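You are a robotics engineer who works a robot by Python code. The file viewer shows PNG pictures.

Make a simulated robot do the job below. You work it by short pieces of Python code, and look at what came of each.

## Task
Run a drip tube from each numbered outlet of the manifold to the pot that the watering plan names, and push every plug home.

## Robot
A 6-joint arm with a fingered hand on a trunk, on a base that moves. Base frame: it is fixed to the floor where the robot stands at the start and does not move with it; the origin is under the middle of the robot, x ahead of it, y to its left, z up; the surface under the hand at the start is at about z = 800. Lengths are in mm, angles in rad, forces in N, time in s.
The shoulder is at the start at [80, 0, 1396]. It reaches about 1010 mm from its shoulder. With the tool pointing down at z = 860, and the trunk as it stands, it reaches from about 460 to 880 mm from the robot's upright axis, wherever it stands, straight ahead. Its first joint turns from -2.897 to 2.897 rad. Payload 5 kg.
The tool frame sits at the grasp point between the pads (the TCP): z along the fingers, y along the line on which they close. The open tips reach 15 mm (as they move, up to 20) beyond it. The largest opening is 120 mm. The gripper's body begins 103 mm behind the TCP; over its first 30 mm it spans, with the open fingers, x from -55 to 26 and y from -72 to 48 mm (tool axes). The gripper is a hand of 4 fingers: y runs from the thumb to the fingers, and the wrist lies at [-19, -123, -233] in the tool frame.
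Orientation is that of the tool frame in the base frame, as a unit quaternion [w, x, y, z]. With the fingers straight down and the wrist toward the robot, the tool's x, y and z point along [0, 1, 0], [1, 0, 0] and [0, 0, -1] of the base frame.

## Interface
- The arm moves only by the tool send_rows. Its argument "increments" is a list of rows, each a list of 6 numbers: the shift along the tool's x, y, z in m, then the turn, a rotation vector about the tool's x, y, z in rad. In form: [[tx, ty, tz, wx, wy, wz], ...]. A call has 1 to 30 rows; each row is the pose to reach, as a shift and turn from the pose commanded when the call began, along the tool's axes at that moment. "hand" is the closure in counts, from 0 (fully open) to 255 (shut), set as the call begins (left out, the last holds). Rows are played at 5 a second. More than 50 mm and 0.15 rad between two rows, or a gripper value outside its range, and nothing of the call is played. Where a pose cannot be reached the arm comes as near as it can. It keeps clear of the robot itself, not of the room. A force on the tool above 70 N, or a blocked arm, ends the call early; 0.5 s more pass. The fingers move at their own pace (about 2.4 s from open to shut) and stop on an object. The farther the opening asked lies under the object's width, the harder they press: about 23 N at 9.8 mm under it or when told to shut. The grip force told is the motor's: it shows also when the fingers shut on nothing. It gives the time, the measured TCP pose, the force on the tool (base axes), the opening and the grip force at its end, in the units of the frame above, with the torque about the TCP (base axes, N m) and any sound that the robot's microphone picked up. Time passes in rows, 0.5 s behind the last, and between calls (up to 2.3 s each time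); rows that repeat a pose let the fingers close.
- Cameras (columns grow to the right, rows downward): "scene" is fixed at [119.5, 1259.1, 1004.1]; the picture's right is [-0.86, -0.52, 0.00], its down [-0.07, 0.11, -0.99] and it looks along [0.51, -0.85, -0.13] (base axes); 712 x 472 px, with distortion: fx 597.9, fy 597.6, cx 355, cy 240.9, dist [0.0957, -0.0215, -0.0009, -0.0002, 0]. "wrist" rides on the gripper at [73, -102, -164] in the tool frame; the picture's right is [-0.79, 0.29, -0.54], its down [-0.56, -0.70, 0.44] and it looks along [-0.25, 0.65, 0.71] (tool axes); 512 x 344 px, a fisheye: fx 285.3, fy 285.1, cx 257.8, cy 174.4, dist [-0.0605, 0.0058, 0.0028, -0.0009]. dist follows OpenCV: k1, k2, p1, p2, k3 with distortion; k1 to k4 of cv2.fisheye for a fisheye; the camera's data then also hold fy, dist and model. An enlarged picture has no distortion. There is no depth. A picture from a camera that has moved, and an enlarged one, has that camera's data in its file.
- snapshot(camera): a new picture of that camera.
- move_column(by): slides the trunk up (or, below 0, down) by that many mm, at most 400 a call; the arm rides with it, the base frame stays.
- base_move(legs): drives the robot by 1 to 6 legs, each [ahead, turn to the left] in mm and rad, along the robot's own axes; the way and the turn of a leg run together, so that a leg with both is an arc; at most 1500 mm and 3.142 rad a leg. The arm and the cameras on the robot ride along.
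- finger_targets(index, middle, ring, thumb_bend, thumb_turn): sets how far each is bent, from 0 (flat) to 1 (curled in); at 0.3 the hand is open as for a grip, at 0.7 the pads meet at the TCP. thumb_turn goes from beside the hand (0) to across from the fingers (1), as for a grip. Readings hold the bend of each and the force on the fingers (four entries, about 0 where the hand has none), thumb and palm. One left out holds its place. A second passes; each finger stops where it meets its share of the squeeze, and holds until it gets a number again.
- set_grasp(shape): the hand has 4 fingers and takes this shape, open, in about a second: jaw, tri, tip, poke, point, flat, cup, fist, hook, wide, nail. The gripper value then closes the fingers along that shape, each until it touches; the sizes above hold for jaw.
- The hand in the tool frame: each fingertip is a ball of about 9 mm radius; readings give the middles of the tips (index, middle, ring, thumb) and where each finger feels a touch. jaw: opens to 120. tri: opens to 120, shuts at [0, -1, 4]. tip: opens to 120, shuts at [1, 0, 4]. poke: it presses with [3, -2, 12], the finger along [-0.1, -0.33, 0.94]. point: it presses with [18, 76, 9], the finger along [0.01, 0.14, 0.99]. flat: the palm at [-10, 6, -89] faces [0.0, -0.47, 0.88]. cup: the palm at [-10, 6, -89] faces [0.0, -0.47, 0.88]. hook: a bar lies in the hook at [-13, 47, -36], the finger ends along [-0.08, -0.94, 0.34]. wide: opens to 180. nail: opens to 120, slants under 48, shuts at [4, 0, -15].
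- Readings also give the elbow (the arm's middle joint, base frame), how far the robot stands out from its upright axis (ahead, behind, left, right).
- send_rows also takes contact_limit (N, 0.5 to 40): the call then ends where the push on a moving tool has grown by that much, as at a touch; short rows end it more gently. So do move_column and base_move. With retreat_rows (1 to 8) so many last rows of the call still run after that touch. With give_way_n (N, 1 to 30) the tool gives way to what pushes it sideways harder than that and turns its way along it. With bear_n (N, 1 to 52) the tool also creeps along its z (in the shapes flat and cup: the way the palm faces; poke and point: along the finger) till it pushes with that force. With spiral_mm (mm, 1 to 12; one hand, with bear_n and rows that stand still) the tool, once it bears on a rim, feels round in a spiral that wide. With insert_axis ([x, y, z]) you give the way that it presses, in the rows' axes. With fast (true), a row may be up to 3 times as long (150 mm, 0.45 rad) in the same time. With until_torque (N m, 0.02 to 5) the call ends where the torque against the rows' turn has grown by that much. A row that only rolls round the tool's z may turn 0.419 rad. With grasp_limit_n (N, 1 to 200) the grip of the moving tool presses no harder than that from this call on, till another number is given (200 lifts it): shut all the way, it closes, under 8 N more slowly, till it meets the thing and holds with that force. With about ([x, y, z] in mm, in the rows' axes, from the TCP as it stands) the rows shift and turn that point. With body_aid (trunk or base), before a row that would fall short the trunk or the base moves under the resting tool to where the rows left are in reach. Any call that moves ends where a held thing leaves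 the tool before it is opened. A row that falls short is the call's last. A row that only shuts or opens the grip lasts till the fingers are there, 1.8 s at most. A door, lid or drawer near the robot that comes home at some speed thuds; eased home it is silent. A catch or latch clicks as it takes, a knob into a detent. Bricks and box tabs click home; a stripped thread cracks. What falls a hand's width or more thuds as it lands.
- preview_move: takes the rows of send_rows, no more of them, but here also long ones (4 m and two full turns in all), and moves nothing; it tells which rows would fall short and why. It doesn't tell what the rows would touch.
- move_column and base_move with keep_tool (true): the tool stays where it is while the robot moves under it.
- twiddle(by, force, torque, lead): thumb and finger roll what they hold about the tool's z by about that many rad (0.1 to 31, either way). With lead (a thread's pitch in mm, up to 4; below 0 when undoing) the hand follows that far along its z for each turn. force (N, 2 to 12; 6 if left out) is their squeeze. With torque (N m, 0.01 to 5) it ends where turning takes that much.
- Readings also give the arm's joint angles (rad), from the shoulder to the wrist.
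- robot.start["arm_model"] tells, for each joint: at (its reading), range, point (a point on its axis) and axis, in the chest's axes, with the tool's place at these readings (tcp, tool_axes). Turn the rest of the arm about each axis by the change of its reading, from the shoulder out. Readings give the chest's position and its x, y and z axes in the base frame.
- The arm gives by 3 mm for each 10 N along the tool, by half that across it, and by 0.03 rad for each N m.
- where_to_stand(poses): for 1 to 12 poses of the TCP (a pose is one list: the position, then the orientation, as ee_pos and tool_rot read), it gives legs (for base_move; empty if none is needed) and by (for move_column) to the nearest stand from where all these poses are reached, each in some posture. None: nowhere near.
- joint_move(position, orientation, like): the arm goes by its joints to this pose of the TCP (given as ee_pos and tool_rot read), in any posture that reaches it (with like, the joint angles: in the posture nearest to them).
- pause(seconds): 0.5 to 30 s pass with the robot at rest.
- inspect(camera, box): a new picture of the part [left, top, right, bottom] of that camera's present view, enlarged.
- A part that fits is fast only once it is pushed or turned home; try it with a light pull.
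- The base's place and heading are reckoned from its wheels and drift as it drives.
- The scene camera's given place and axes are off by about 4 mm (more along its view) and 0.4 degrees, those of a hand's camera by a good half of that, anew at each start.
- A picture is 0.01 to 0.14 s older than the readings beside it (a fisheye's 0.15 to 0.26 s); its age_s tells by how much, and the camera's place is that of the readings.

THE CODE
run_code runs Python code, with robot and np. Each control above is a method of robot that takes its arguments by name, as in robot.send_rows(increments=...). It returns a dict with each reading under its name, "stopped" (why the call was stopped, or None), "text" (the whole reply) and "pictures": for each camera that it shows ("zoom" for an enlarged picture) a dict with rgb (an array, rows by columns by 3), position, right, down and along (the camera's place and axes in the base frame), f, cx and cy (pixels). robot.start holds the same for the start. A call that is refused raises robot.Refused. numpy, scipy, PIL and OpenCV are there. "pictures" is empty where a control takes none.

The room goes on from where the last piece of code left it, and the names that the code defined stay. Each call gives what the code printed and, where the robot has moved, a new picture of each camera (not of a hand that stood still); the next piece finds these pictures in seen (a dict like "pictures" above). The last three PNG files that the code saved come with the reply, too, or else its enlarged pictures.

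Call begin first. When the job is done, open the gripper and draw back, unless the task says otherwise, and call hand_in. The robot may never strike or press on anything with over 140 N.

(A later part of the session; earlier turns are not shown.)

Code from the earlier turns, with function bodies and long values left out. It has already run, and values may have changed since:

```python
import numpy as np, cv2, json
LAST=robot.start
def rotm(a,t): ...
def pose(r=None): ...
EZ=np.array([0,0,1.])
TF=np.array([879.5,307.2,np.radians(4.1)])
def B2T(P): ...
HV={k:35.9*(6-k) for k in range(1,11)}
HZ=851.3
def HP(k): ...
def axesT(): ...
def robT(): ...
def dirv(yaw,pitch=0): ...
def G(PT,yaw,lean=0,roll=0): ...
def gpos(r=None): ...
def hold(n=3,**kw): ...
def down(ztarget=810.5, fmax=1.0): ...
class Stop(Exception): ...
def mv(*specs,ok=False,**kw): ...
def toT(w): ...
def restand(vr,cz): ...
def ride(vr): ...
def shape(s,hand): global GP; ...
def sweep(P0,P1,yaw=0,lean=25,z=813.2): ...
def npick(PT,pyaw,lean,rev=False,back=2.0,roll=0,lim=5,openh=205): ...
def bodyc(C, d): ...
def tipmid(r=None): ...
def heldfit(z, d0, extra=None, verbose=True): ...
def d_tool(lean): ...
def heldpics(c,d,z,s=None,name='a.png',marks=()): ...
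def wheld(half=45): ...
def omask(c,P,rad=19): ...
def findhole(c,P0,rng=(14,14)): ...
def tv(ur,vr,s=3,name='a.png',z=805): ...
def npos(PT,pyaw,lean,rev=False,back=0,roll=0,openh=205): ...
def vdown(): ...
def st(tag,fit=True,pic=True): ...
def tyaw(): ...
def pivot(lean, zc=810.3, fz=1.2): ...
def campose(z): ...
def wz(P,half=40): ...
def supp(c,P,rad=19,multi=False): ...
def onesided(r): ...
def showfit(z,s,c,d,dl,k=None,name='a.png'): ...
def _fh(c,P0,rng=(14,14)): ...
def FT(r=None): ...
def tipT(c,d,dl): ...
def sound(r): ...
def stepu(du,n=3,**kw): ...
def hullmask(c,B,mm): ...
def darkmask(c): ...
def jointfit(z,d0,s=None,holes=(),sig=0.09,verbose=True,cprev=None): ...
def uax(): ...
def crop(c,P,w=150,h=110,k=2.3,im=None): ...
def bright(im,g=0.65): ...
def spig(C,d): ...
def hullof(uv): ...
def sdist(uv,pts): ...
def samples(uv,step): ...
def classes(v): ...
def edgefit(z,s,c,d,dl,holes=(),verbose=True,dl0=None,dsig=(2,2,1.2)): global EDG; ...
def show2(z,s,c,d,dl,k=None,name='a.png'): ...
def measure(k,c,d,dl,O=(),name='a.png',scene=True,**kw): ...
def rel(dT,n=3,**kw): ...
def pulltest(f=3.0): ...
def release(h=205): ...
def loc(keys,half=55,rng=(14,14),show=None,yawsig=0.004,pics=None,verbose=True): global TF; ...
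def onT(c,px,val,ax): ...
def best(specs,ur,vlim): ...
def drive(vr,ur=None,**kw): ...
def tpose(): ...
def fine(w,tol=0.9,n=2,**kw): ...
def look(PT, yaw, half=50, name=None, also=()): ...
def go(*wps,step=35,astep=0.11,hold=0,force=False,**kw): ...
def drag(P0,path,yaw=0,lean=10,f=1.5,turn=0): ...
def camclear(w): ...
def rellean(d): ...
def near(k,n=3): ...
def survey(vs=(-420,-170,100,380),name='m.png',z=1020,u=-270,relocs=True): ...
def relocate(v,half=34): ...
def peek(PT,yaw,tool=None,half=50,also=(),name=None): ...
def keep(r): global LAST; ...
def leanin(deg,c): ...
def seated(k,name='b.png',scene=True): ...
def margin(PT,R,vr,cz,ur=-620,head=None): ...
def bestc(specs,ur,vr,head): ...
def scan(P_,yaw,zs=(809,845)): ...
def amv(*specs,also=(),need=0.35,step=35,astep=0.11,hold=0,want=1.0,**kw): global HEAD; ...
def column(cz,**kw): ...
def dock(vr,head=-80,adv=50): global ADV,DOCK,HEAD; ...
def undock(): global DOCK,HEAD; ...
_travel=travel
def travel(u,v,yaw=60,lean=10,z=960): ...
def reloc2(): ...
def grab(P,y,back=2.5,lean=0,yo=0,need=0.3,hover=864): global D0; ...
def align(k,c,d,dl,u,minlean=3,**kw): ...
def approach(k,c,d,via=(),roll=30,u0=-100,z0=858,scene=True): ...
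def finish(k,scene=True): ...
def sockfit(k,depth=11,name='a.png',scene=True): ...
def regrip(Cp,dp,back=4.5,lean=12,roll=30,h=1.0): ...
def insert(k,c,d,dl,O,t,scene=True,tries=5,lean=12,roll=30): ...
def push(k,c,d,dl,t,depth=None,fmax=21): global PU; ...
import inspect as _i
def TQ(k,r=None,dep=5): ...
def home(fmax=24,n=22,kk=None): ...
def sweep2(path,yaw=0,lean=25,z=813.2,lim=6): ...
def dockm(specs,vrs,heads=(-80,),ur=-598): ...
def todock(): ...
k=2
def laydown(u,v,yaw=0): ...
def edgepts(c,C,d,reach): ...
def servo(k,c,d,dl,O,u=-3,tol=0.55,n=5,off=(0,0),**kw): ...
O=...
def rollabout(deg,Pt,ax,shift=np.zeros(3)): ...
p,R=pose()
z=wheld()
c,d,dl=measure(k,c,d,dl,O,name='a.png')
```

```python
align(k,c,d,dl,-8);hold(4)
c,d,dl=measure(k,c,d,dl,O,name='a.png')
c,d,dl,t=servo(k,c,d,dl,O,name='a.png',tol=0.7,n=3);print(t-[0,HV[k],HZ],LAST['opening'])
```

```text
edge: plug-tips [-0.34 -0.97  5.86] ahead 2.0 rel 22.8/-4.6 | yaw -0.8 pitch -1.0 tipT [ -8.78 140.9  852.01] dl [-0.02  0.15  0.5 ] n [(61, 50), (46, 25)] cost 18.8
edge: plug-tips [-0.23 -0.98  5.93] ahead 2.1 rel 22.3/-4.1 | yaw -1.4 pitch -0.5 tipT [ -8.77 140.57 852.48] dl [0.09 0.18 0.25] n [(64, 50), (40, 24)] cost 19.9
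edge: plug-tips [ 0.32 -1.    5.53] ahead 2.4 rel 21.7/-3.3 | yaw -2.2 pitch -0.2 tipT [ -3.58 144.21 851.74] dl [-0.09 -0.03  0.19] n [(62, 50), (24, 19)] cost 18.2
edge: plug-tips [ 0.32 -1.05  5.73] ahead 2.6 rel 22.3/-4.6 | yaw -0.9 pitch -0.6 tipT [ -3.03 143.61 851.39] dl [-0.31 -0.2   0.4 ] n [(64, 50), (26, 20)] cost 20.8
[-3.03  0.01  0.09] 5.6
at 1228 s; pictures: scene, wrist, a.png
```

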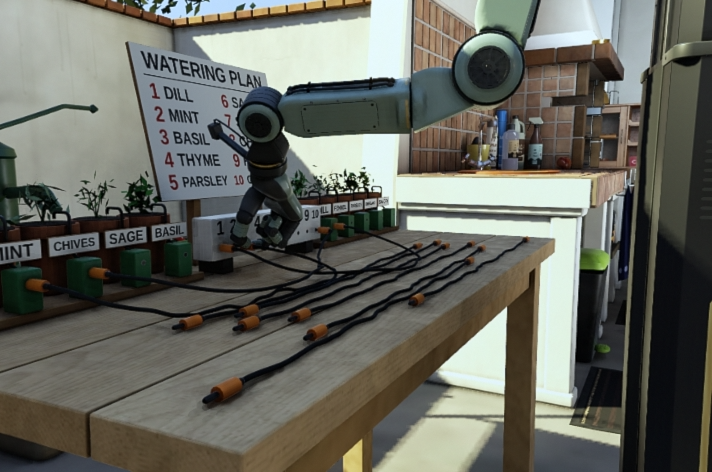

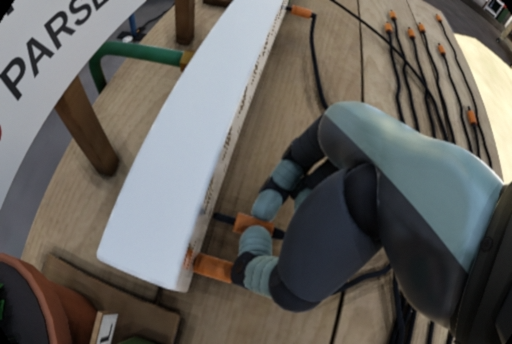

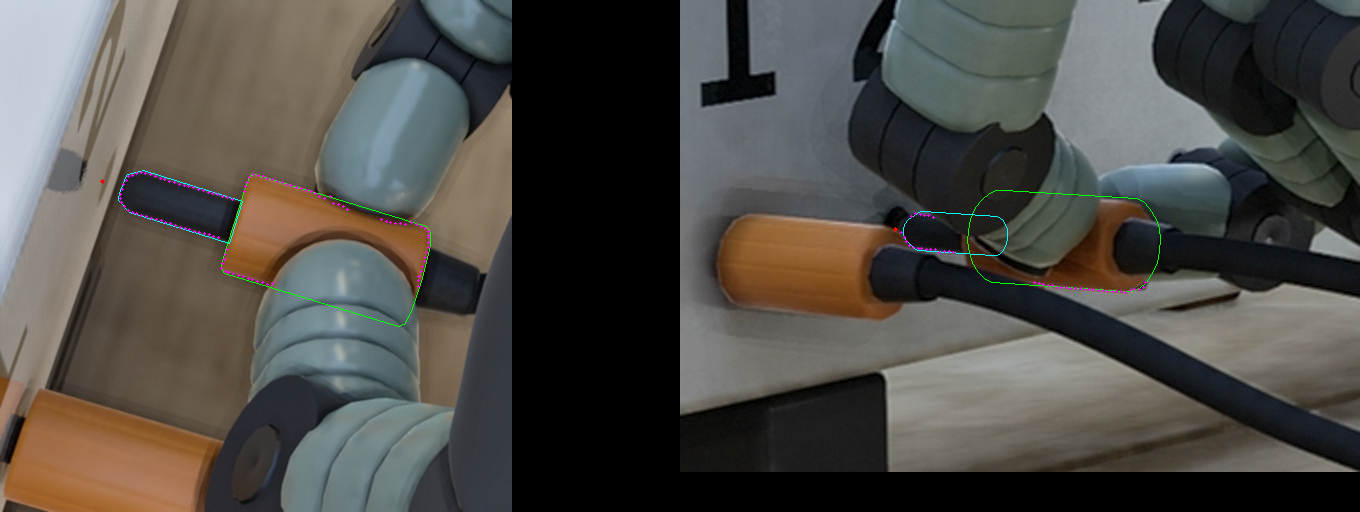

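```python
def curroll():
    R=pose()[1];return np.degrees(np.arcsin(np.clip(-R[2,1],-1,1)))
def seat(k,scene=True,lean=12,roll=30):
    if FT()[0]<-4: rel([-1.5,0,0],1)
    if curroll()<roll-6: rollabout(roll-2-curroll(),HP(k),axesT()[0])
    hold(5,hand=205);rel([-2,0,0],2)
    dep,Cp,dp=sockfit(k,min(PU,11),scene=scene)
    if dep<5: raise Stop('not deep enough')
    regrip(Cp,dp,back=5,lean=lean,roll=roll)
    return home(20,18,k)
res=push(k,c,d,dl,t,depth=8.3,fmax=8);print(res,PU)
if res=='parked' or PU>6.5:
    res=seat(k);print(res)
if res=='snap': print(finish(k))
```

```text
-0.3:-0.4 1.7:-0.6 3.0:0.3 5.6:1.4 6.7:2.8 8.1:4.1 9.1:3.2 [-3.15 -1.5  -0.63]
parked 9.076591806760234
2 depth 10.0 yaw 5.1 pitch 6.6 dl [ 0.25 -1.32 -0.99] [105, 26]
regrip 6.7 23.2 [0.2  0.2  0.02]
2.8(1.2,0.1|6,-41) 6.5(1.5,0.1|38,-112) 8.4(0.3,0.2|95,-79) 11.0(-0.0,-0.8|80,-107) 11.6(-1.7,0.2|101,-55) 11.2(-2.0,-0.8|44,-16) 12.6(-1.7,-0.9|72,-37) 13.6(-2.1,-0.9|26,-38) 13.4(-1.5,-0.9|58,-116) 9.3(-2.8,-1.5|11,-5) ['heard: snap']
snap
pull [ 3.28 -4.22 -4.2 ] []
loc ['BASIL', 3, 4] shift [ 0.77 -0.31] yaw 6.36 maxres 11.7
True
at 1269 s; pictures: scene, wrist, a.png, b.png
```

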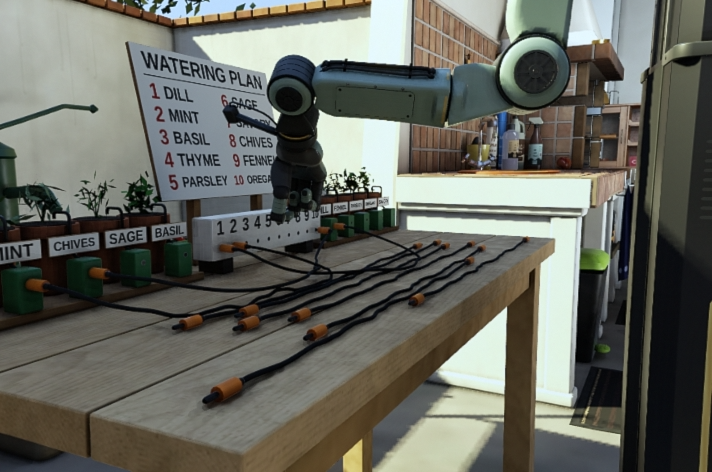

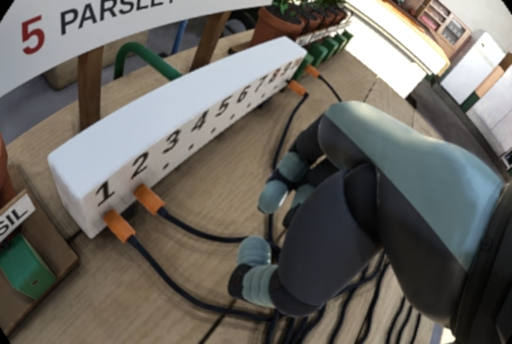

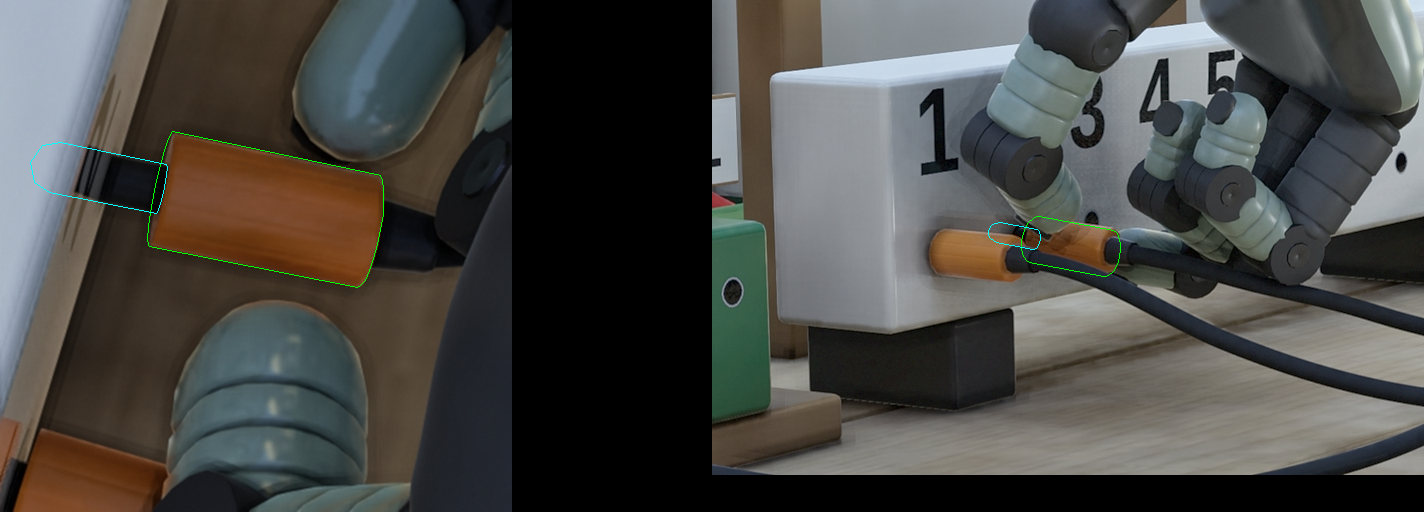

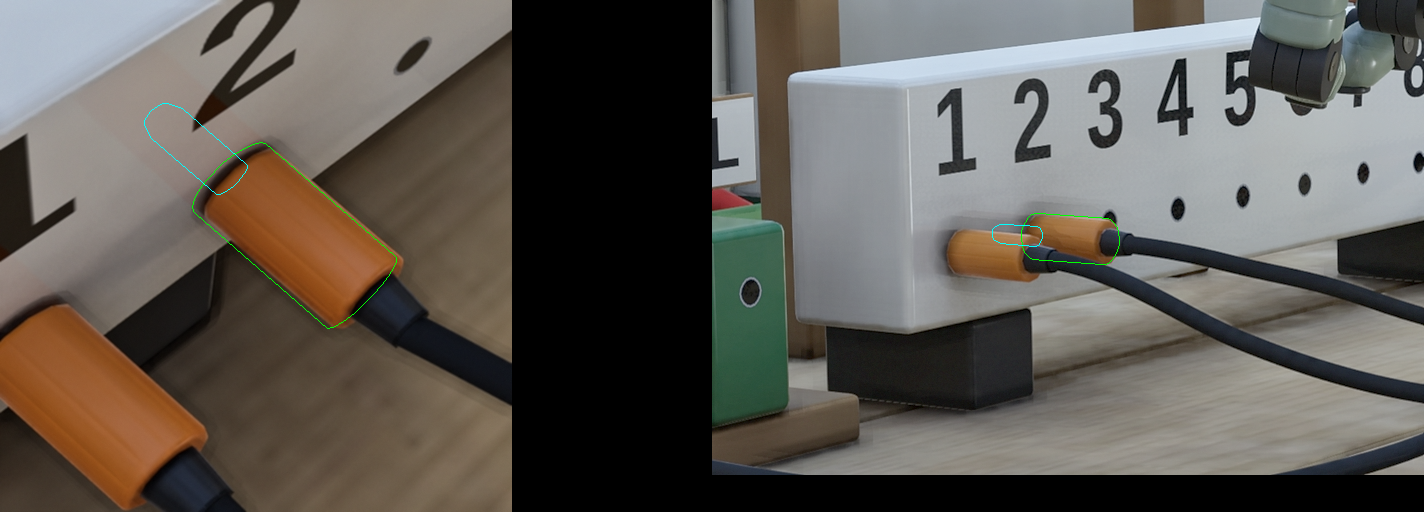

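```python
loc([4,6],half=40,rng=(12,12),yawsig=0.02)
undock()
amv(([-200,150,960],65,5),hold=2);reloc2()
cs=survey(vs=(-250,50,380))
```

```text
loc [3, 4, 5, 4, 5, 6, 7, 8] shift [-1.22  0.11] yaw 6.27 maxres 11.7
stand [-597.58   71.59  -79.88] 1394.4
undock None [-627.85   68.88   -1.16] [-170.14   28.48  946.36]
loc ['BASIL', 'SAGE'] shift [ 4.36 -4.72] yaw 5.74 maxres 0.3
loc ['SAGE'] shift [ 0.07 -1.96] yaw 5.74 maxres 0.0
loc ['BASIL', 3, 4] shift [-2.16 -0.37] yaw 5.82 maxres 0.2
loc [8, 9, 6, 7, 8, 9] shift [-0.5  -2.47] yaw 5.77 maxres 0.3
at 1299 s; pictures: scene, wrist, m.png
```

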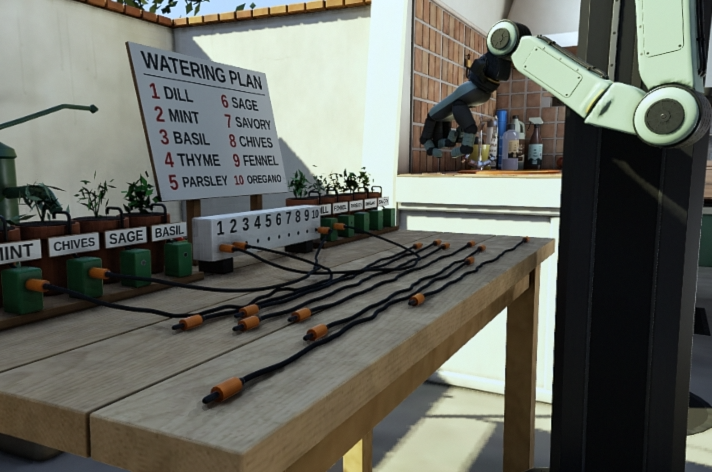

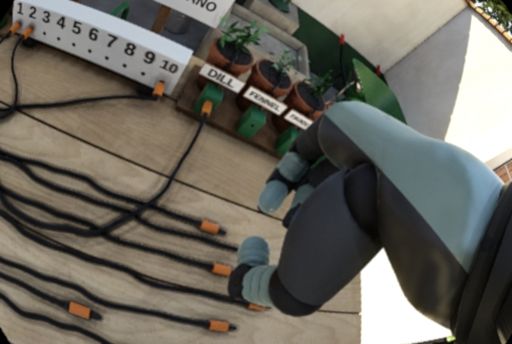

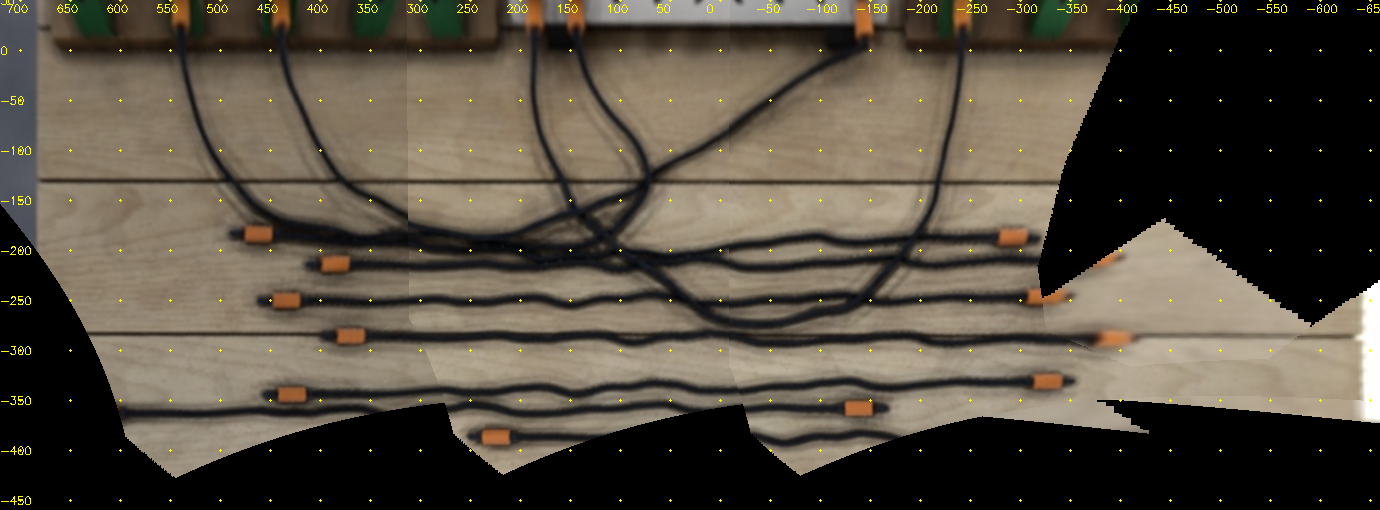

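```python
P,y=peek([-184,463],90,name='a.png');print(P,y)
drag(list(P[:2]),[[P[0]-3,P[1]+80],[P[0]-8,P[1]+160]],yaw=0,lean=10,f=2)
P,y=peek([P[0]-8,P[1]+155],90,name='b.png');print(P,y)
```

```text
loc ['BASIL', 'SAGE'] shift [-0.68  7.  ] yaw 5.77 maxres 0.2
loc ['SAGE', 'THYME'] shift [-0.34  5.79] yaw 5.95 maxres 0.3
loc ['THYME', 'SAGE'] shift [-0.11 -0.92] yaw 5.95 maxres 0.1
plug [-185.5   460.34  807.  ] yaw 87.4 rms 0.19
[-185.5   460.34  807.  ] 87.42446996246072
on [-185.06  460.65  822.29] [-0.16, 0.19, 1.37]
end [-192.12  567.56  821.28] [0.0, -0.5, 0.1] stopped in row 20: the held thing left the tool; the commanded pose is now the measured one
Traceback (most recent call last):
  File "code85", line 53, in travel
    else: _travel(u,v,yaw,lean,z)
          ~~~~~~~^^^^^^^^^^^^^^^^
  File "code75", line 12, in travel
    if gpos()[2]<900: rel([0,0,910-gpos()[2]],0)
                      ~~~^^^^^^^^^^^^^^^^^^^^^^^
  File "code50", line 8, in rel
    return keep(robot.send_rows(increments=rows+[rows[-1]]*n,**kw))
  File "code79", line 7, in keep
    if 'out of reach' in r['text']: raise Stop([l for l in r['text'].split('\n') if 'out of reach' in l][0])
                                    ^^^^^^^^^^^^^^^^^^^^^^^^^^^^^^^^^^^^^^^^^^^^^^^^^^^^^^^^^^^^^^^^^^^^^^^^
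Stop: out of reach, approached as far as the arm can: row 3 (row 3: joint 5 at its end (1 is at the shoulder); short by 16.0 mm and 0.0 rad)
at 1329 s; pictures: scene, wrist, a.png
```

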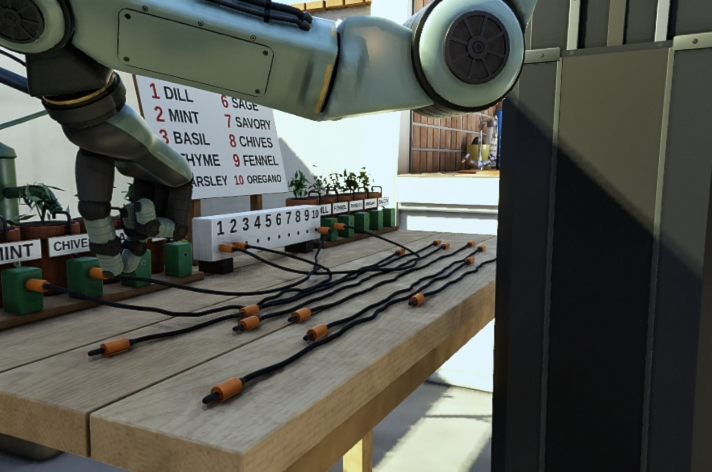

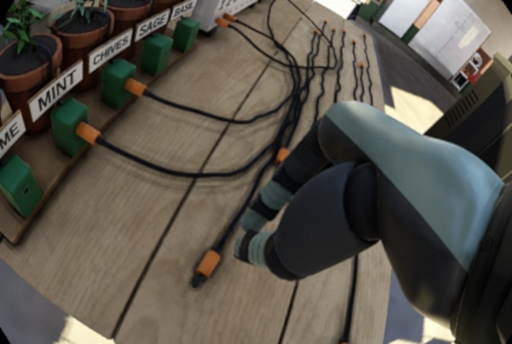

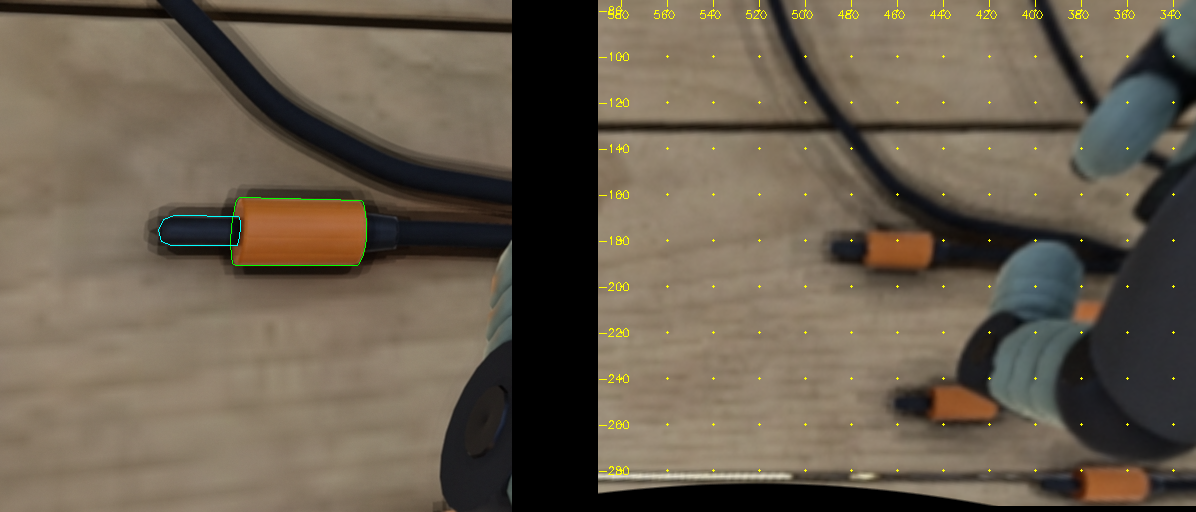

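```python
print(gpos(),LAST['chest position'],LAST['joint angles'])
column(LAST['chest position'][2]+50)
def rise(z=910):
    g=gpos()
    if g[2]<z-10:
        p,R=toT(pose());ln=np.degrees(np.arcsin(R[:2,2]@R[:2,0]/np.linalg.norm(R[:2,0])))
        amv(([g[0],g[1],z],tyaw(),ln,curroll()),need=0.1)
src=_i.getsource(_travel).replace('def travel','def _travel').replace("if gpos()[2]<900: rel([0,0,910-gpos()[2]],0)","rise()");exec(src)
src=_i.getsource(survey).replace("if gpos()[2]<900: rel([0,0,910-gpos()[2]],0)","rise()");exec(src)
P,y=peek([-182,565],85,name='b.png');print(P,y)
```

```text
[-188.95  567.13  893.38] [222.9, 565.5, 1476.6] [0.874, 0.271, 0.0, 1.499, -0.658, -2.014, 2.117]
Traceback (most recent call last):
  File "code76", line 5, in peek
    travel(min(PT[0]+off[0],-110),PT[1]+off[1],*tool,z=905);hold(1);relocate(PT[1],45)
    ~~~~~~^^^^^^^^^^^^^^^^^^^^^^^^^^^^^^^^^^^^^^^^^^^^^^^^^
  File "code85", line 53, in travel
    else: _travel(u,v,yaw,lean,z)
          ~~~~~~~^^^^^^^^^^^^^^^^
  File "code85", line 18, in amv
    if i!=(0,0): restand(V[i],C[i])
                 ~~~~~~~^^^^^^^^^^^
  File "code30", line 9, in restand
    if m3<0.1: raise Stop('no way to restand %.2f %.2f %.2f'%(m1,m2,m3))
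               ^^^^^^^^^^^^^^^^^^^^^^^^^^^^^^^^^^^^^^^^^^^^^^^^^^^^^^^^^
Stop: no way to restand -0.20 -0.10 -0.10
at 1330 s; pictures: scene, wrist
```

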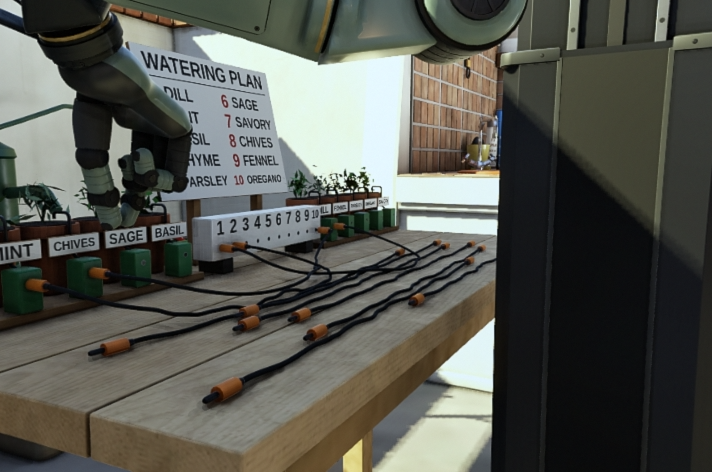

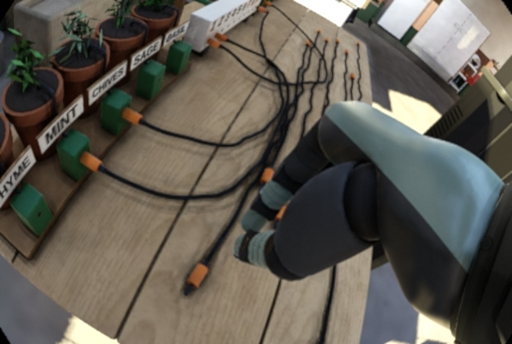

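```python
rel([0,0,-25],0);mv(([-200,545,905],55,10))
P,y=peek([-182,565],85,name='b.png');print(P,y)
```

```text
loc ['THYME'] shift [0.34 0.41] yaw 5.95 maxres 0.0
plug [-181.59  568.    807.  ] yaw 81.8 rms 0.24
[-181.59  568.    807.  ] 81.78742642727723
at 1335 s; pictures: scene, wrist, b.png
```

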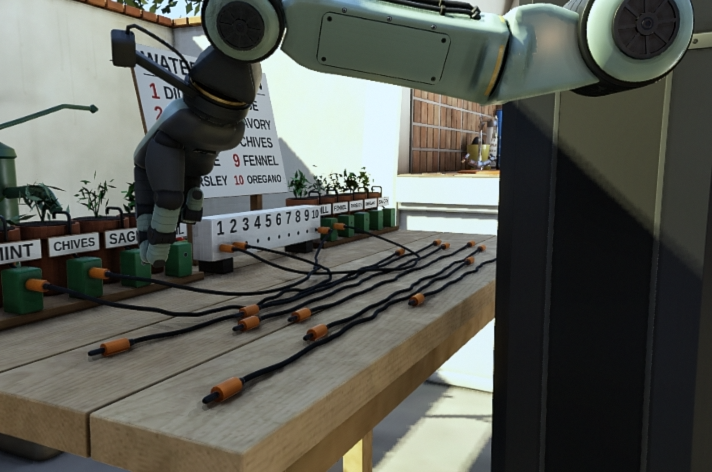

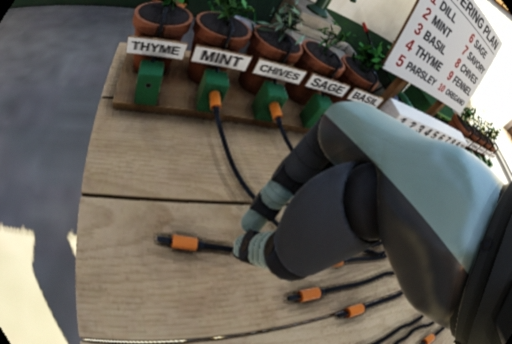

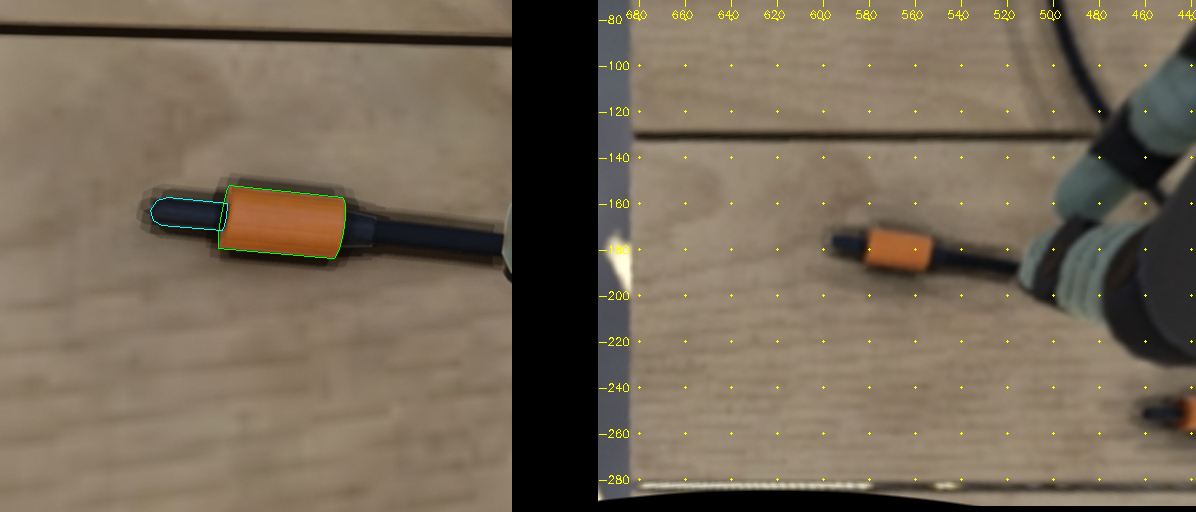

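```python
drag(list(P[:2]),[[P[0]+5,P[1]+66]],yaw=-6,lean=10,f=2)
amv(([-200,590,900],55,10),need=0.1)
P4L,y4L=peek([P[0]+5,P[1]+62],85,name='b.png');print(P4L,y4L)
travel(-200,-130,60,10,930);hold(1);relocate(-130,40)
tv((-330,0),(-330,150),s=2.4,name='a.png')
```

```text
on [-181.43  567.15  823.48] [-0.02, 0.19, 1.55]
end [-176.12  632.54  821.68] [0.0, -1.3, 3.4] None
loc ['THYME'] shift [-0.25  0.91] yaw 5.95 maxres 0.0
plug [-173.73  630.29  807.  ] yaw 79.5 rms 0.29
[-173.73  630.29  807.  ] 79.50564892957921
loc ['BASIL', 'SAGE'] shift [-1.   -1.94] yaw 5.96 maxres 0.1
loc [5, 6, 7, 4, 5, 6] shift [-2.1 -2. ] yaw 6.0 maxres 0.1
loc [6, 7, 8, 7, 8, 9] shift [ 0.32 -0.41] yaw 5.98 maxres 0.1
at 1359 s; pictures: scene, wrist, b.png, a.png
```

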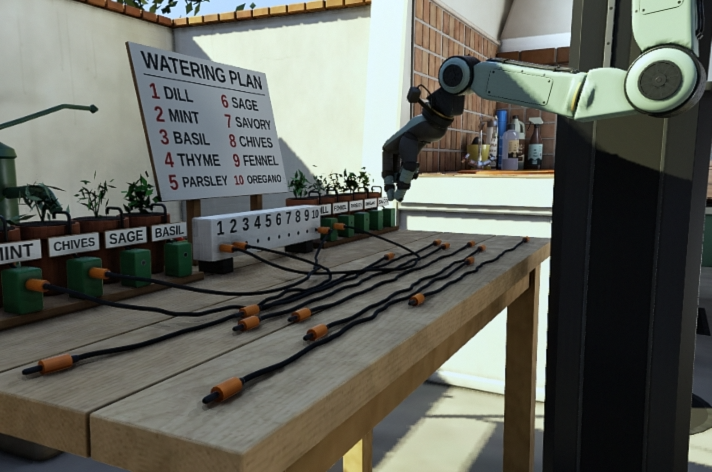

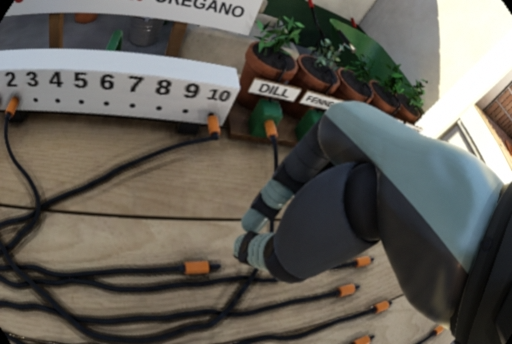

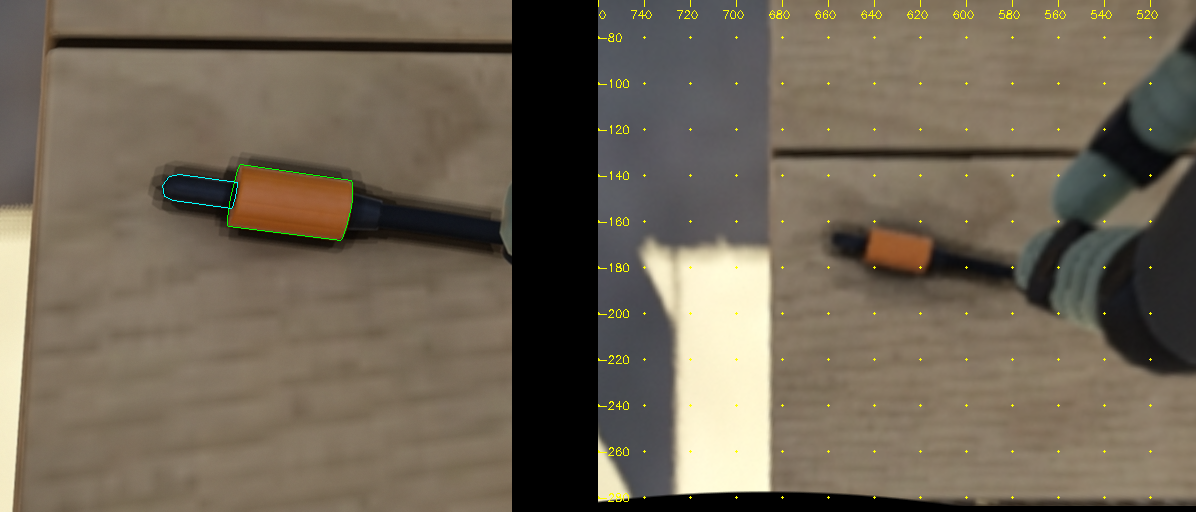

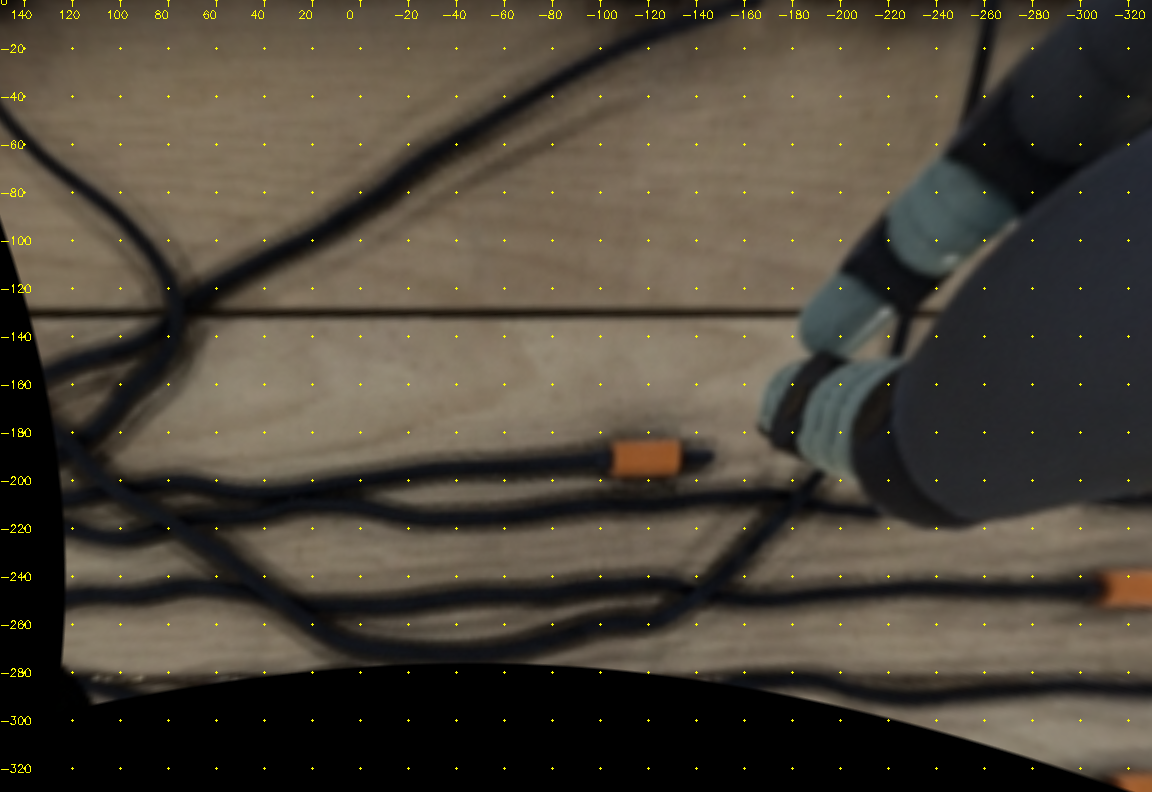

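```python
sweep2([(-204.5,-62),(-170,-68)])
P,y=peek([-155,-116],-80,name='a.png');print(P,y,robT())
```

```text
sweep from [-204.27  -62.65  813.82] [-0.1, -0.06, -0.39]
to [-168.14  -67.13  813.32] [-0.3, -1.0, -0.2] None
loc [7, 8, 9, 6, 7, 8] shift [ 0.58 -1.01] yaw 6.0 maxres 0.1
plug [-153.34 -113.83  807.  ] yaw -101.5 rms 0.21
[-153.34 -113.83  807.  ] -101.51257414876629 [-619.42 -164.45    0.55]
at 1373 s; pictures: scene, wrist, a.png
```

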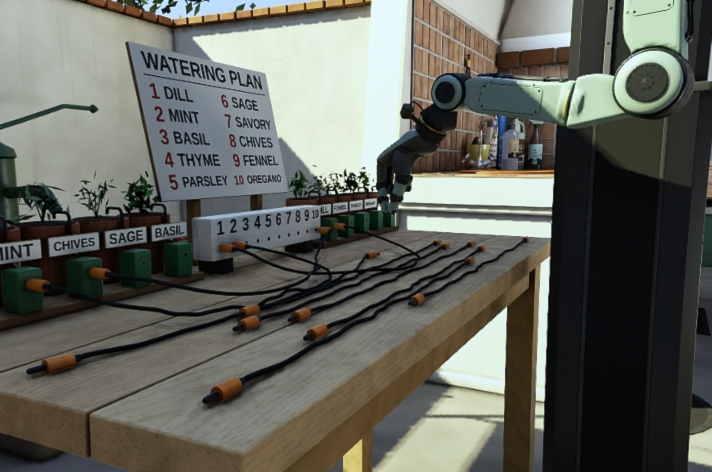

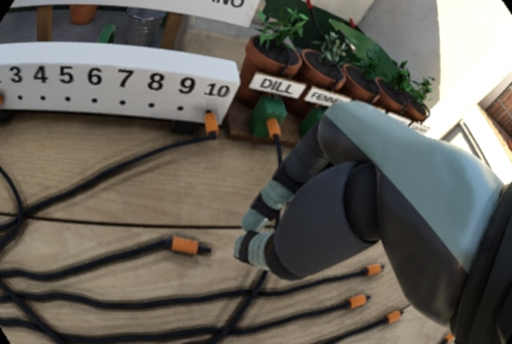

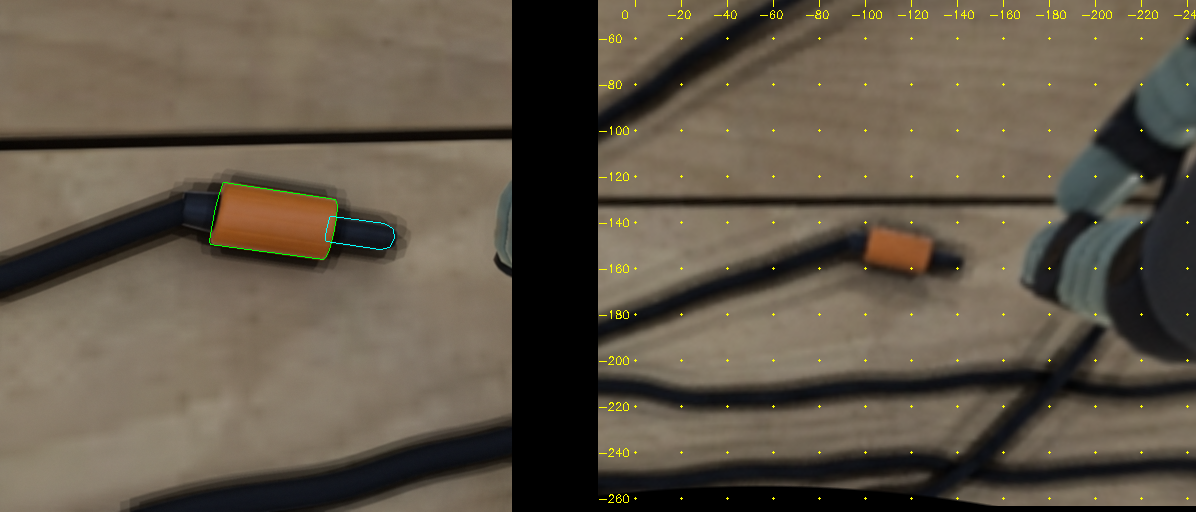

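```python
PR,yR=P,y
shape('nail',205)
travel(-200,150,60,10,960)
dock(110,-80,22)
O=loc([4,8],half=45,rng=(17,17),yawsig=0.03,show='a.png');print(robT(),gpos())
C=np.arange(1470,1561,10.)
for z in (850,838,809): print(z,margin(*toT(G([PR[0],PR[1]+5,z],yR+5,0)),robT()[1]+0*C,C,robT()[0]).round(1))
```

```text
loc ['BASIL', 'SAGE'] shift [2.27 3.5 ] yaw 6.01 maxres 0.4
dock None [-608.24  117.24  -79.51] [-171.01   55.34  951.25]
loc [3, 4, 5, 6, 7, 8, 9] shift [-2.63  7.87] yaw 6.54 maxres 0.8
[-606.41  114.81  -80.04] [-167.76   47.66  951.75]
850 [-1.3 -1.  -0.7 -0.3  0.   0.4  0.8  0.7  0.4  0.2]
838 [-0.9 -0.6 -0.2  0.1  0.5  0.9  0.6  0.4  0.1 -0.2]
809 [ 0.1  0.5  0.9  0.7  0.4  0.1 -0.1 -0.4 -0.7 -1. ]
at 1397 s; pictures: scene, wrist, a.png
```

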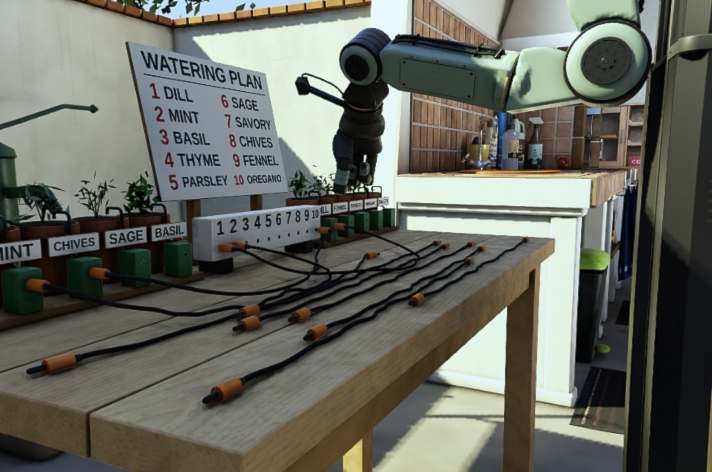

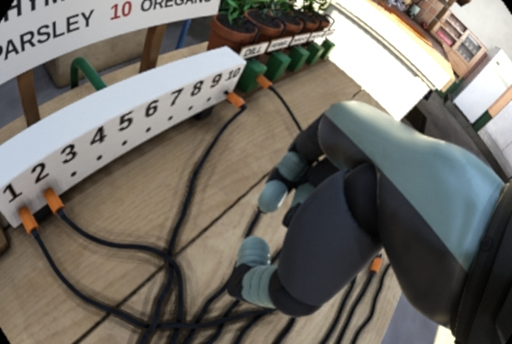

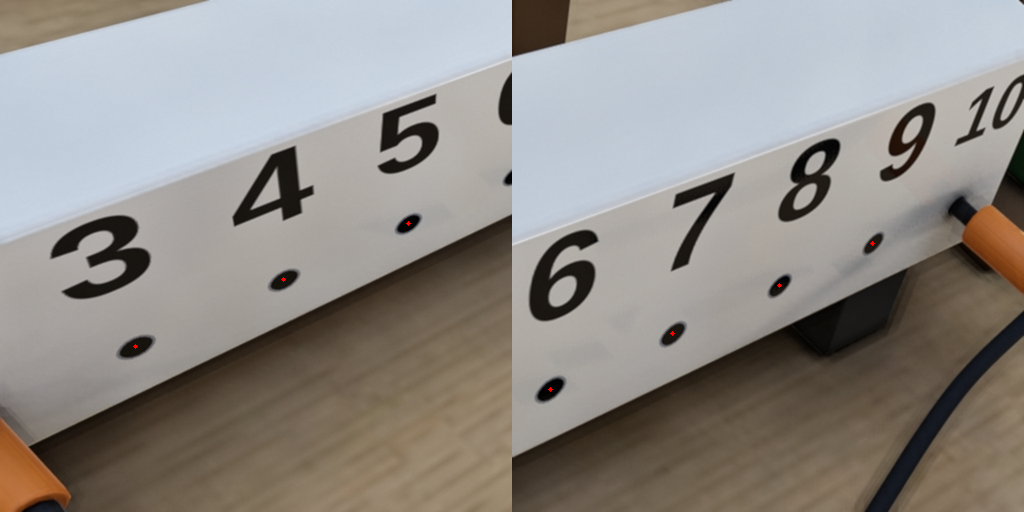

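```python
def bestcz(P,y,zs=(850,838,809)):
    C=np.arange(1300,1561,4.)
    M=np.min([margin(*toT(G([P[0],P[1],z],y,0)),robT()[1]+0*C,C,robT()[0]) for z in zs],0)
    return C[M.argmax()],M.max()
def dgrab(P,y,yo=0,**kw):
    cz,m=bestcz(P,y+yo);print('cz',cz,m)
    if m<0.3: raise Stop('poor reach')
    Q=np.array(P[:2])-11.5*dirv(np.radians(y))[:2]
    amv(([Q[0],Q[1]+15,875],(y+yo)/2,3),need=0.3)
    amv(([Q[0],Q[1],850],y+yo,0),need=0.25)
    if abs(LAST['chest position'][2]-cz)>3: column(cz,keep_tool=True)
    return grab(P,y,yo=yo,hover=850,need=0.15,**kw)
todock()
r=keep(robot.base_move(legs=[[16.,0]],keep_tool=True));hold(1);relocate(0,40);print(robT())
c,d,y=dgrab(PR,yR,yo=4)
print(c,d,gpos(),LAST['joint angles'])
```

```text
loc [3, 4, 3, 4, 5] shift [-0.04  0.79] yaw 6.58 maxres 16.0
[-591.77  113.44  -80.08]
cz 1524.0 0.3273205096964782
stand [-591.77  113.44  -80.08] 1550.6
plug [-152.89 -113.78  807.  ] yaw -101.9 rms 0.17
bear [808.63 811.17] [-0.14, -0.31, 1.72] [4.8, 0.0, 0.0, 0.0, 0.1, 0.0]
shut 9.4 4.5 [808.71 810.61] [-0.31, 0.05, 2.81]
edge: plug-tips [ 2.7  -0.43  2.73] ahead 2.6 rel -2.1/-7.9 | yaw -89.7 pitch 2.1 tipT [-150.01 -142.71  834.98] dl [0. 0. 0.] n [(72, 44)] cost 8.5
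held 5.8 22.9
[  6.    -2.33 -13.17] [ 0.99 -0.14 -0.04] [-152.16 -111.04  834.7 ] [0.621, 0.478, 0.0, 0.822, -0.199, -1.918, 2.819]
at 1419 s; pictures: scene, wrist, g.png
```

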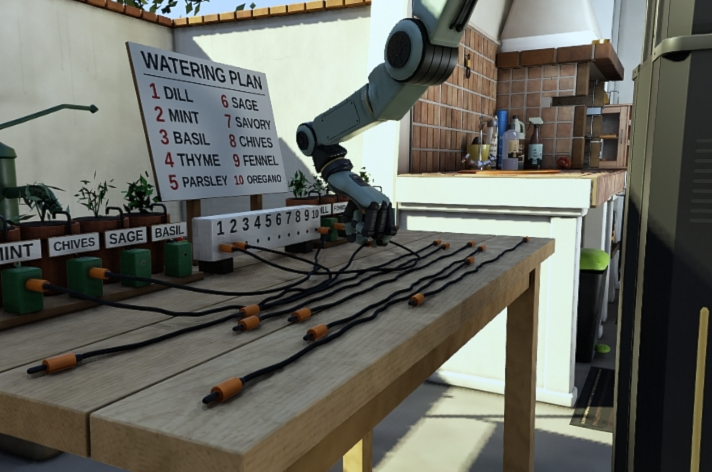

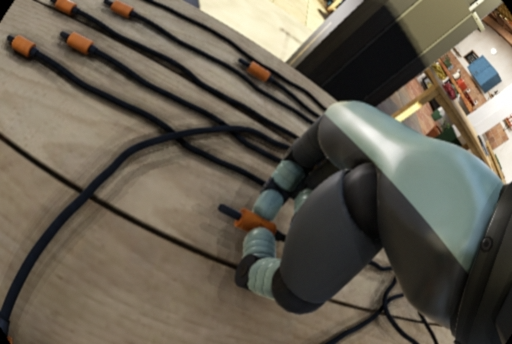

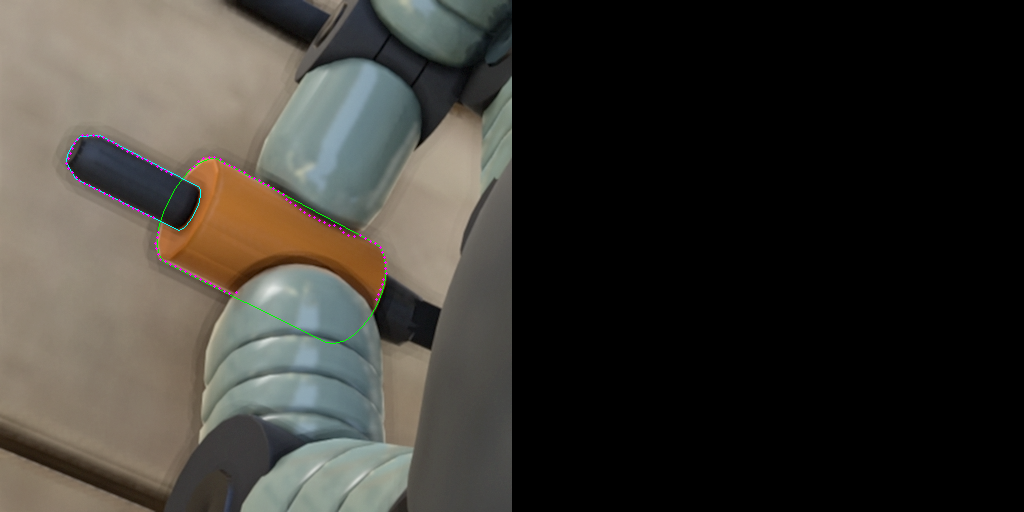

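```python
def approach(k,c,d,via=(),roll=30,u0=-100,z0=858,scene=True):
    l=max(rellean(d),4)+4
    amv(*via,([u0,HV[k],z0],0,l,roll),also=[([-10,HV[k],853],0,l+j,roll) for j in(-6,4)],need=0.5,want=1.5,step=22,astep=0.08,hold=3)
    O=loc([k],half=50,rng=(15,15))
    if not O:
        zs=[wz(HP(j),45) for j in near(k,3)];O=loc(None,pics=zs,rng=(16,16),show='b.png')
        if not O: raise Stop('no holes seen')
    z=wheld()
    c,d,dl=jointfit(z,d,None,verbose=False,sig=0.08,cprev=c)
    c,d,dl=measure(k,c,d,np.zeros(3),O,name='a.png',scene=scene)
    align(k,c,d,dl,-10)
    for i in range(3):
        hold(3);c,d,dl=measure(k,c,d,dl,O,name='a.png',scene=scene);w=pose()[1]@d
        if abs(w@axesT()[1])<0.06 and -0.05<w[2]<0.14 or i==2: break
        align(k,c,d,dl,-8)
    c,d,dl,t=servo(k,c,d,dl,O,scene=scene,name='a.png',tol=0.8,n=4,verbose=False);w=rotm(EZ,-TF[2])@pose()[1]@d
    print('tip err',t-[0,HV[k],HZ],'dir',np.degrees(w[1:]),'open',LAST['opening'])
    return c,d,dl,O,t
amv(([-140,-112,850],-75,2,3),([-105,-100,875],-40,4,10),([-70,-60,888],-12,6,15),([-62,20,888],0,8,18),step=22,astep=0.08,need=0.2)
k=3
c,d,dl,O,t=approach(k,c,d,via=[([-66,90,880],0,8,18)],roll=18,u0=-80)
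```

```text
loc [3, 4] shift [-0.2 -1.7] yaw 6.59 maxres 0.0
edge: plug-tips [ 3.12 -0.59  3.43] ahead 3.2 rel 1.8/-2.4 | yaw 0.5 pitch 6.6 tipT [-48.55 111.33 859.52] dl [-0.17  0.04  0.33] n [(71, 46), (46, 31)] cost 15.5
edge: plug-tips [ 2.79 -0.32  4.13] ahead 3.0 rel 3.5/-2.2 | yaw -0.0 pitch -0.3 tipT [-10.33 108.94 852.17] dl [ 0.36  0.26 -0.4 ] n [(71, 47), (21, 29)] cost 14.1
tip err [-3.91 -0.34 -0.42] dir [0.13 0.47] open 6.0
at 1430 s; pictures: scene, wrist, a.png
```

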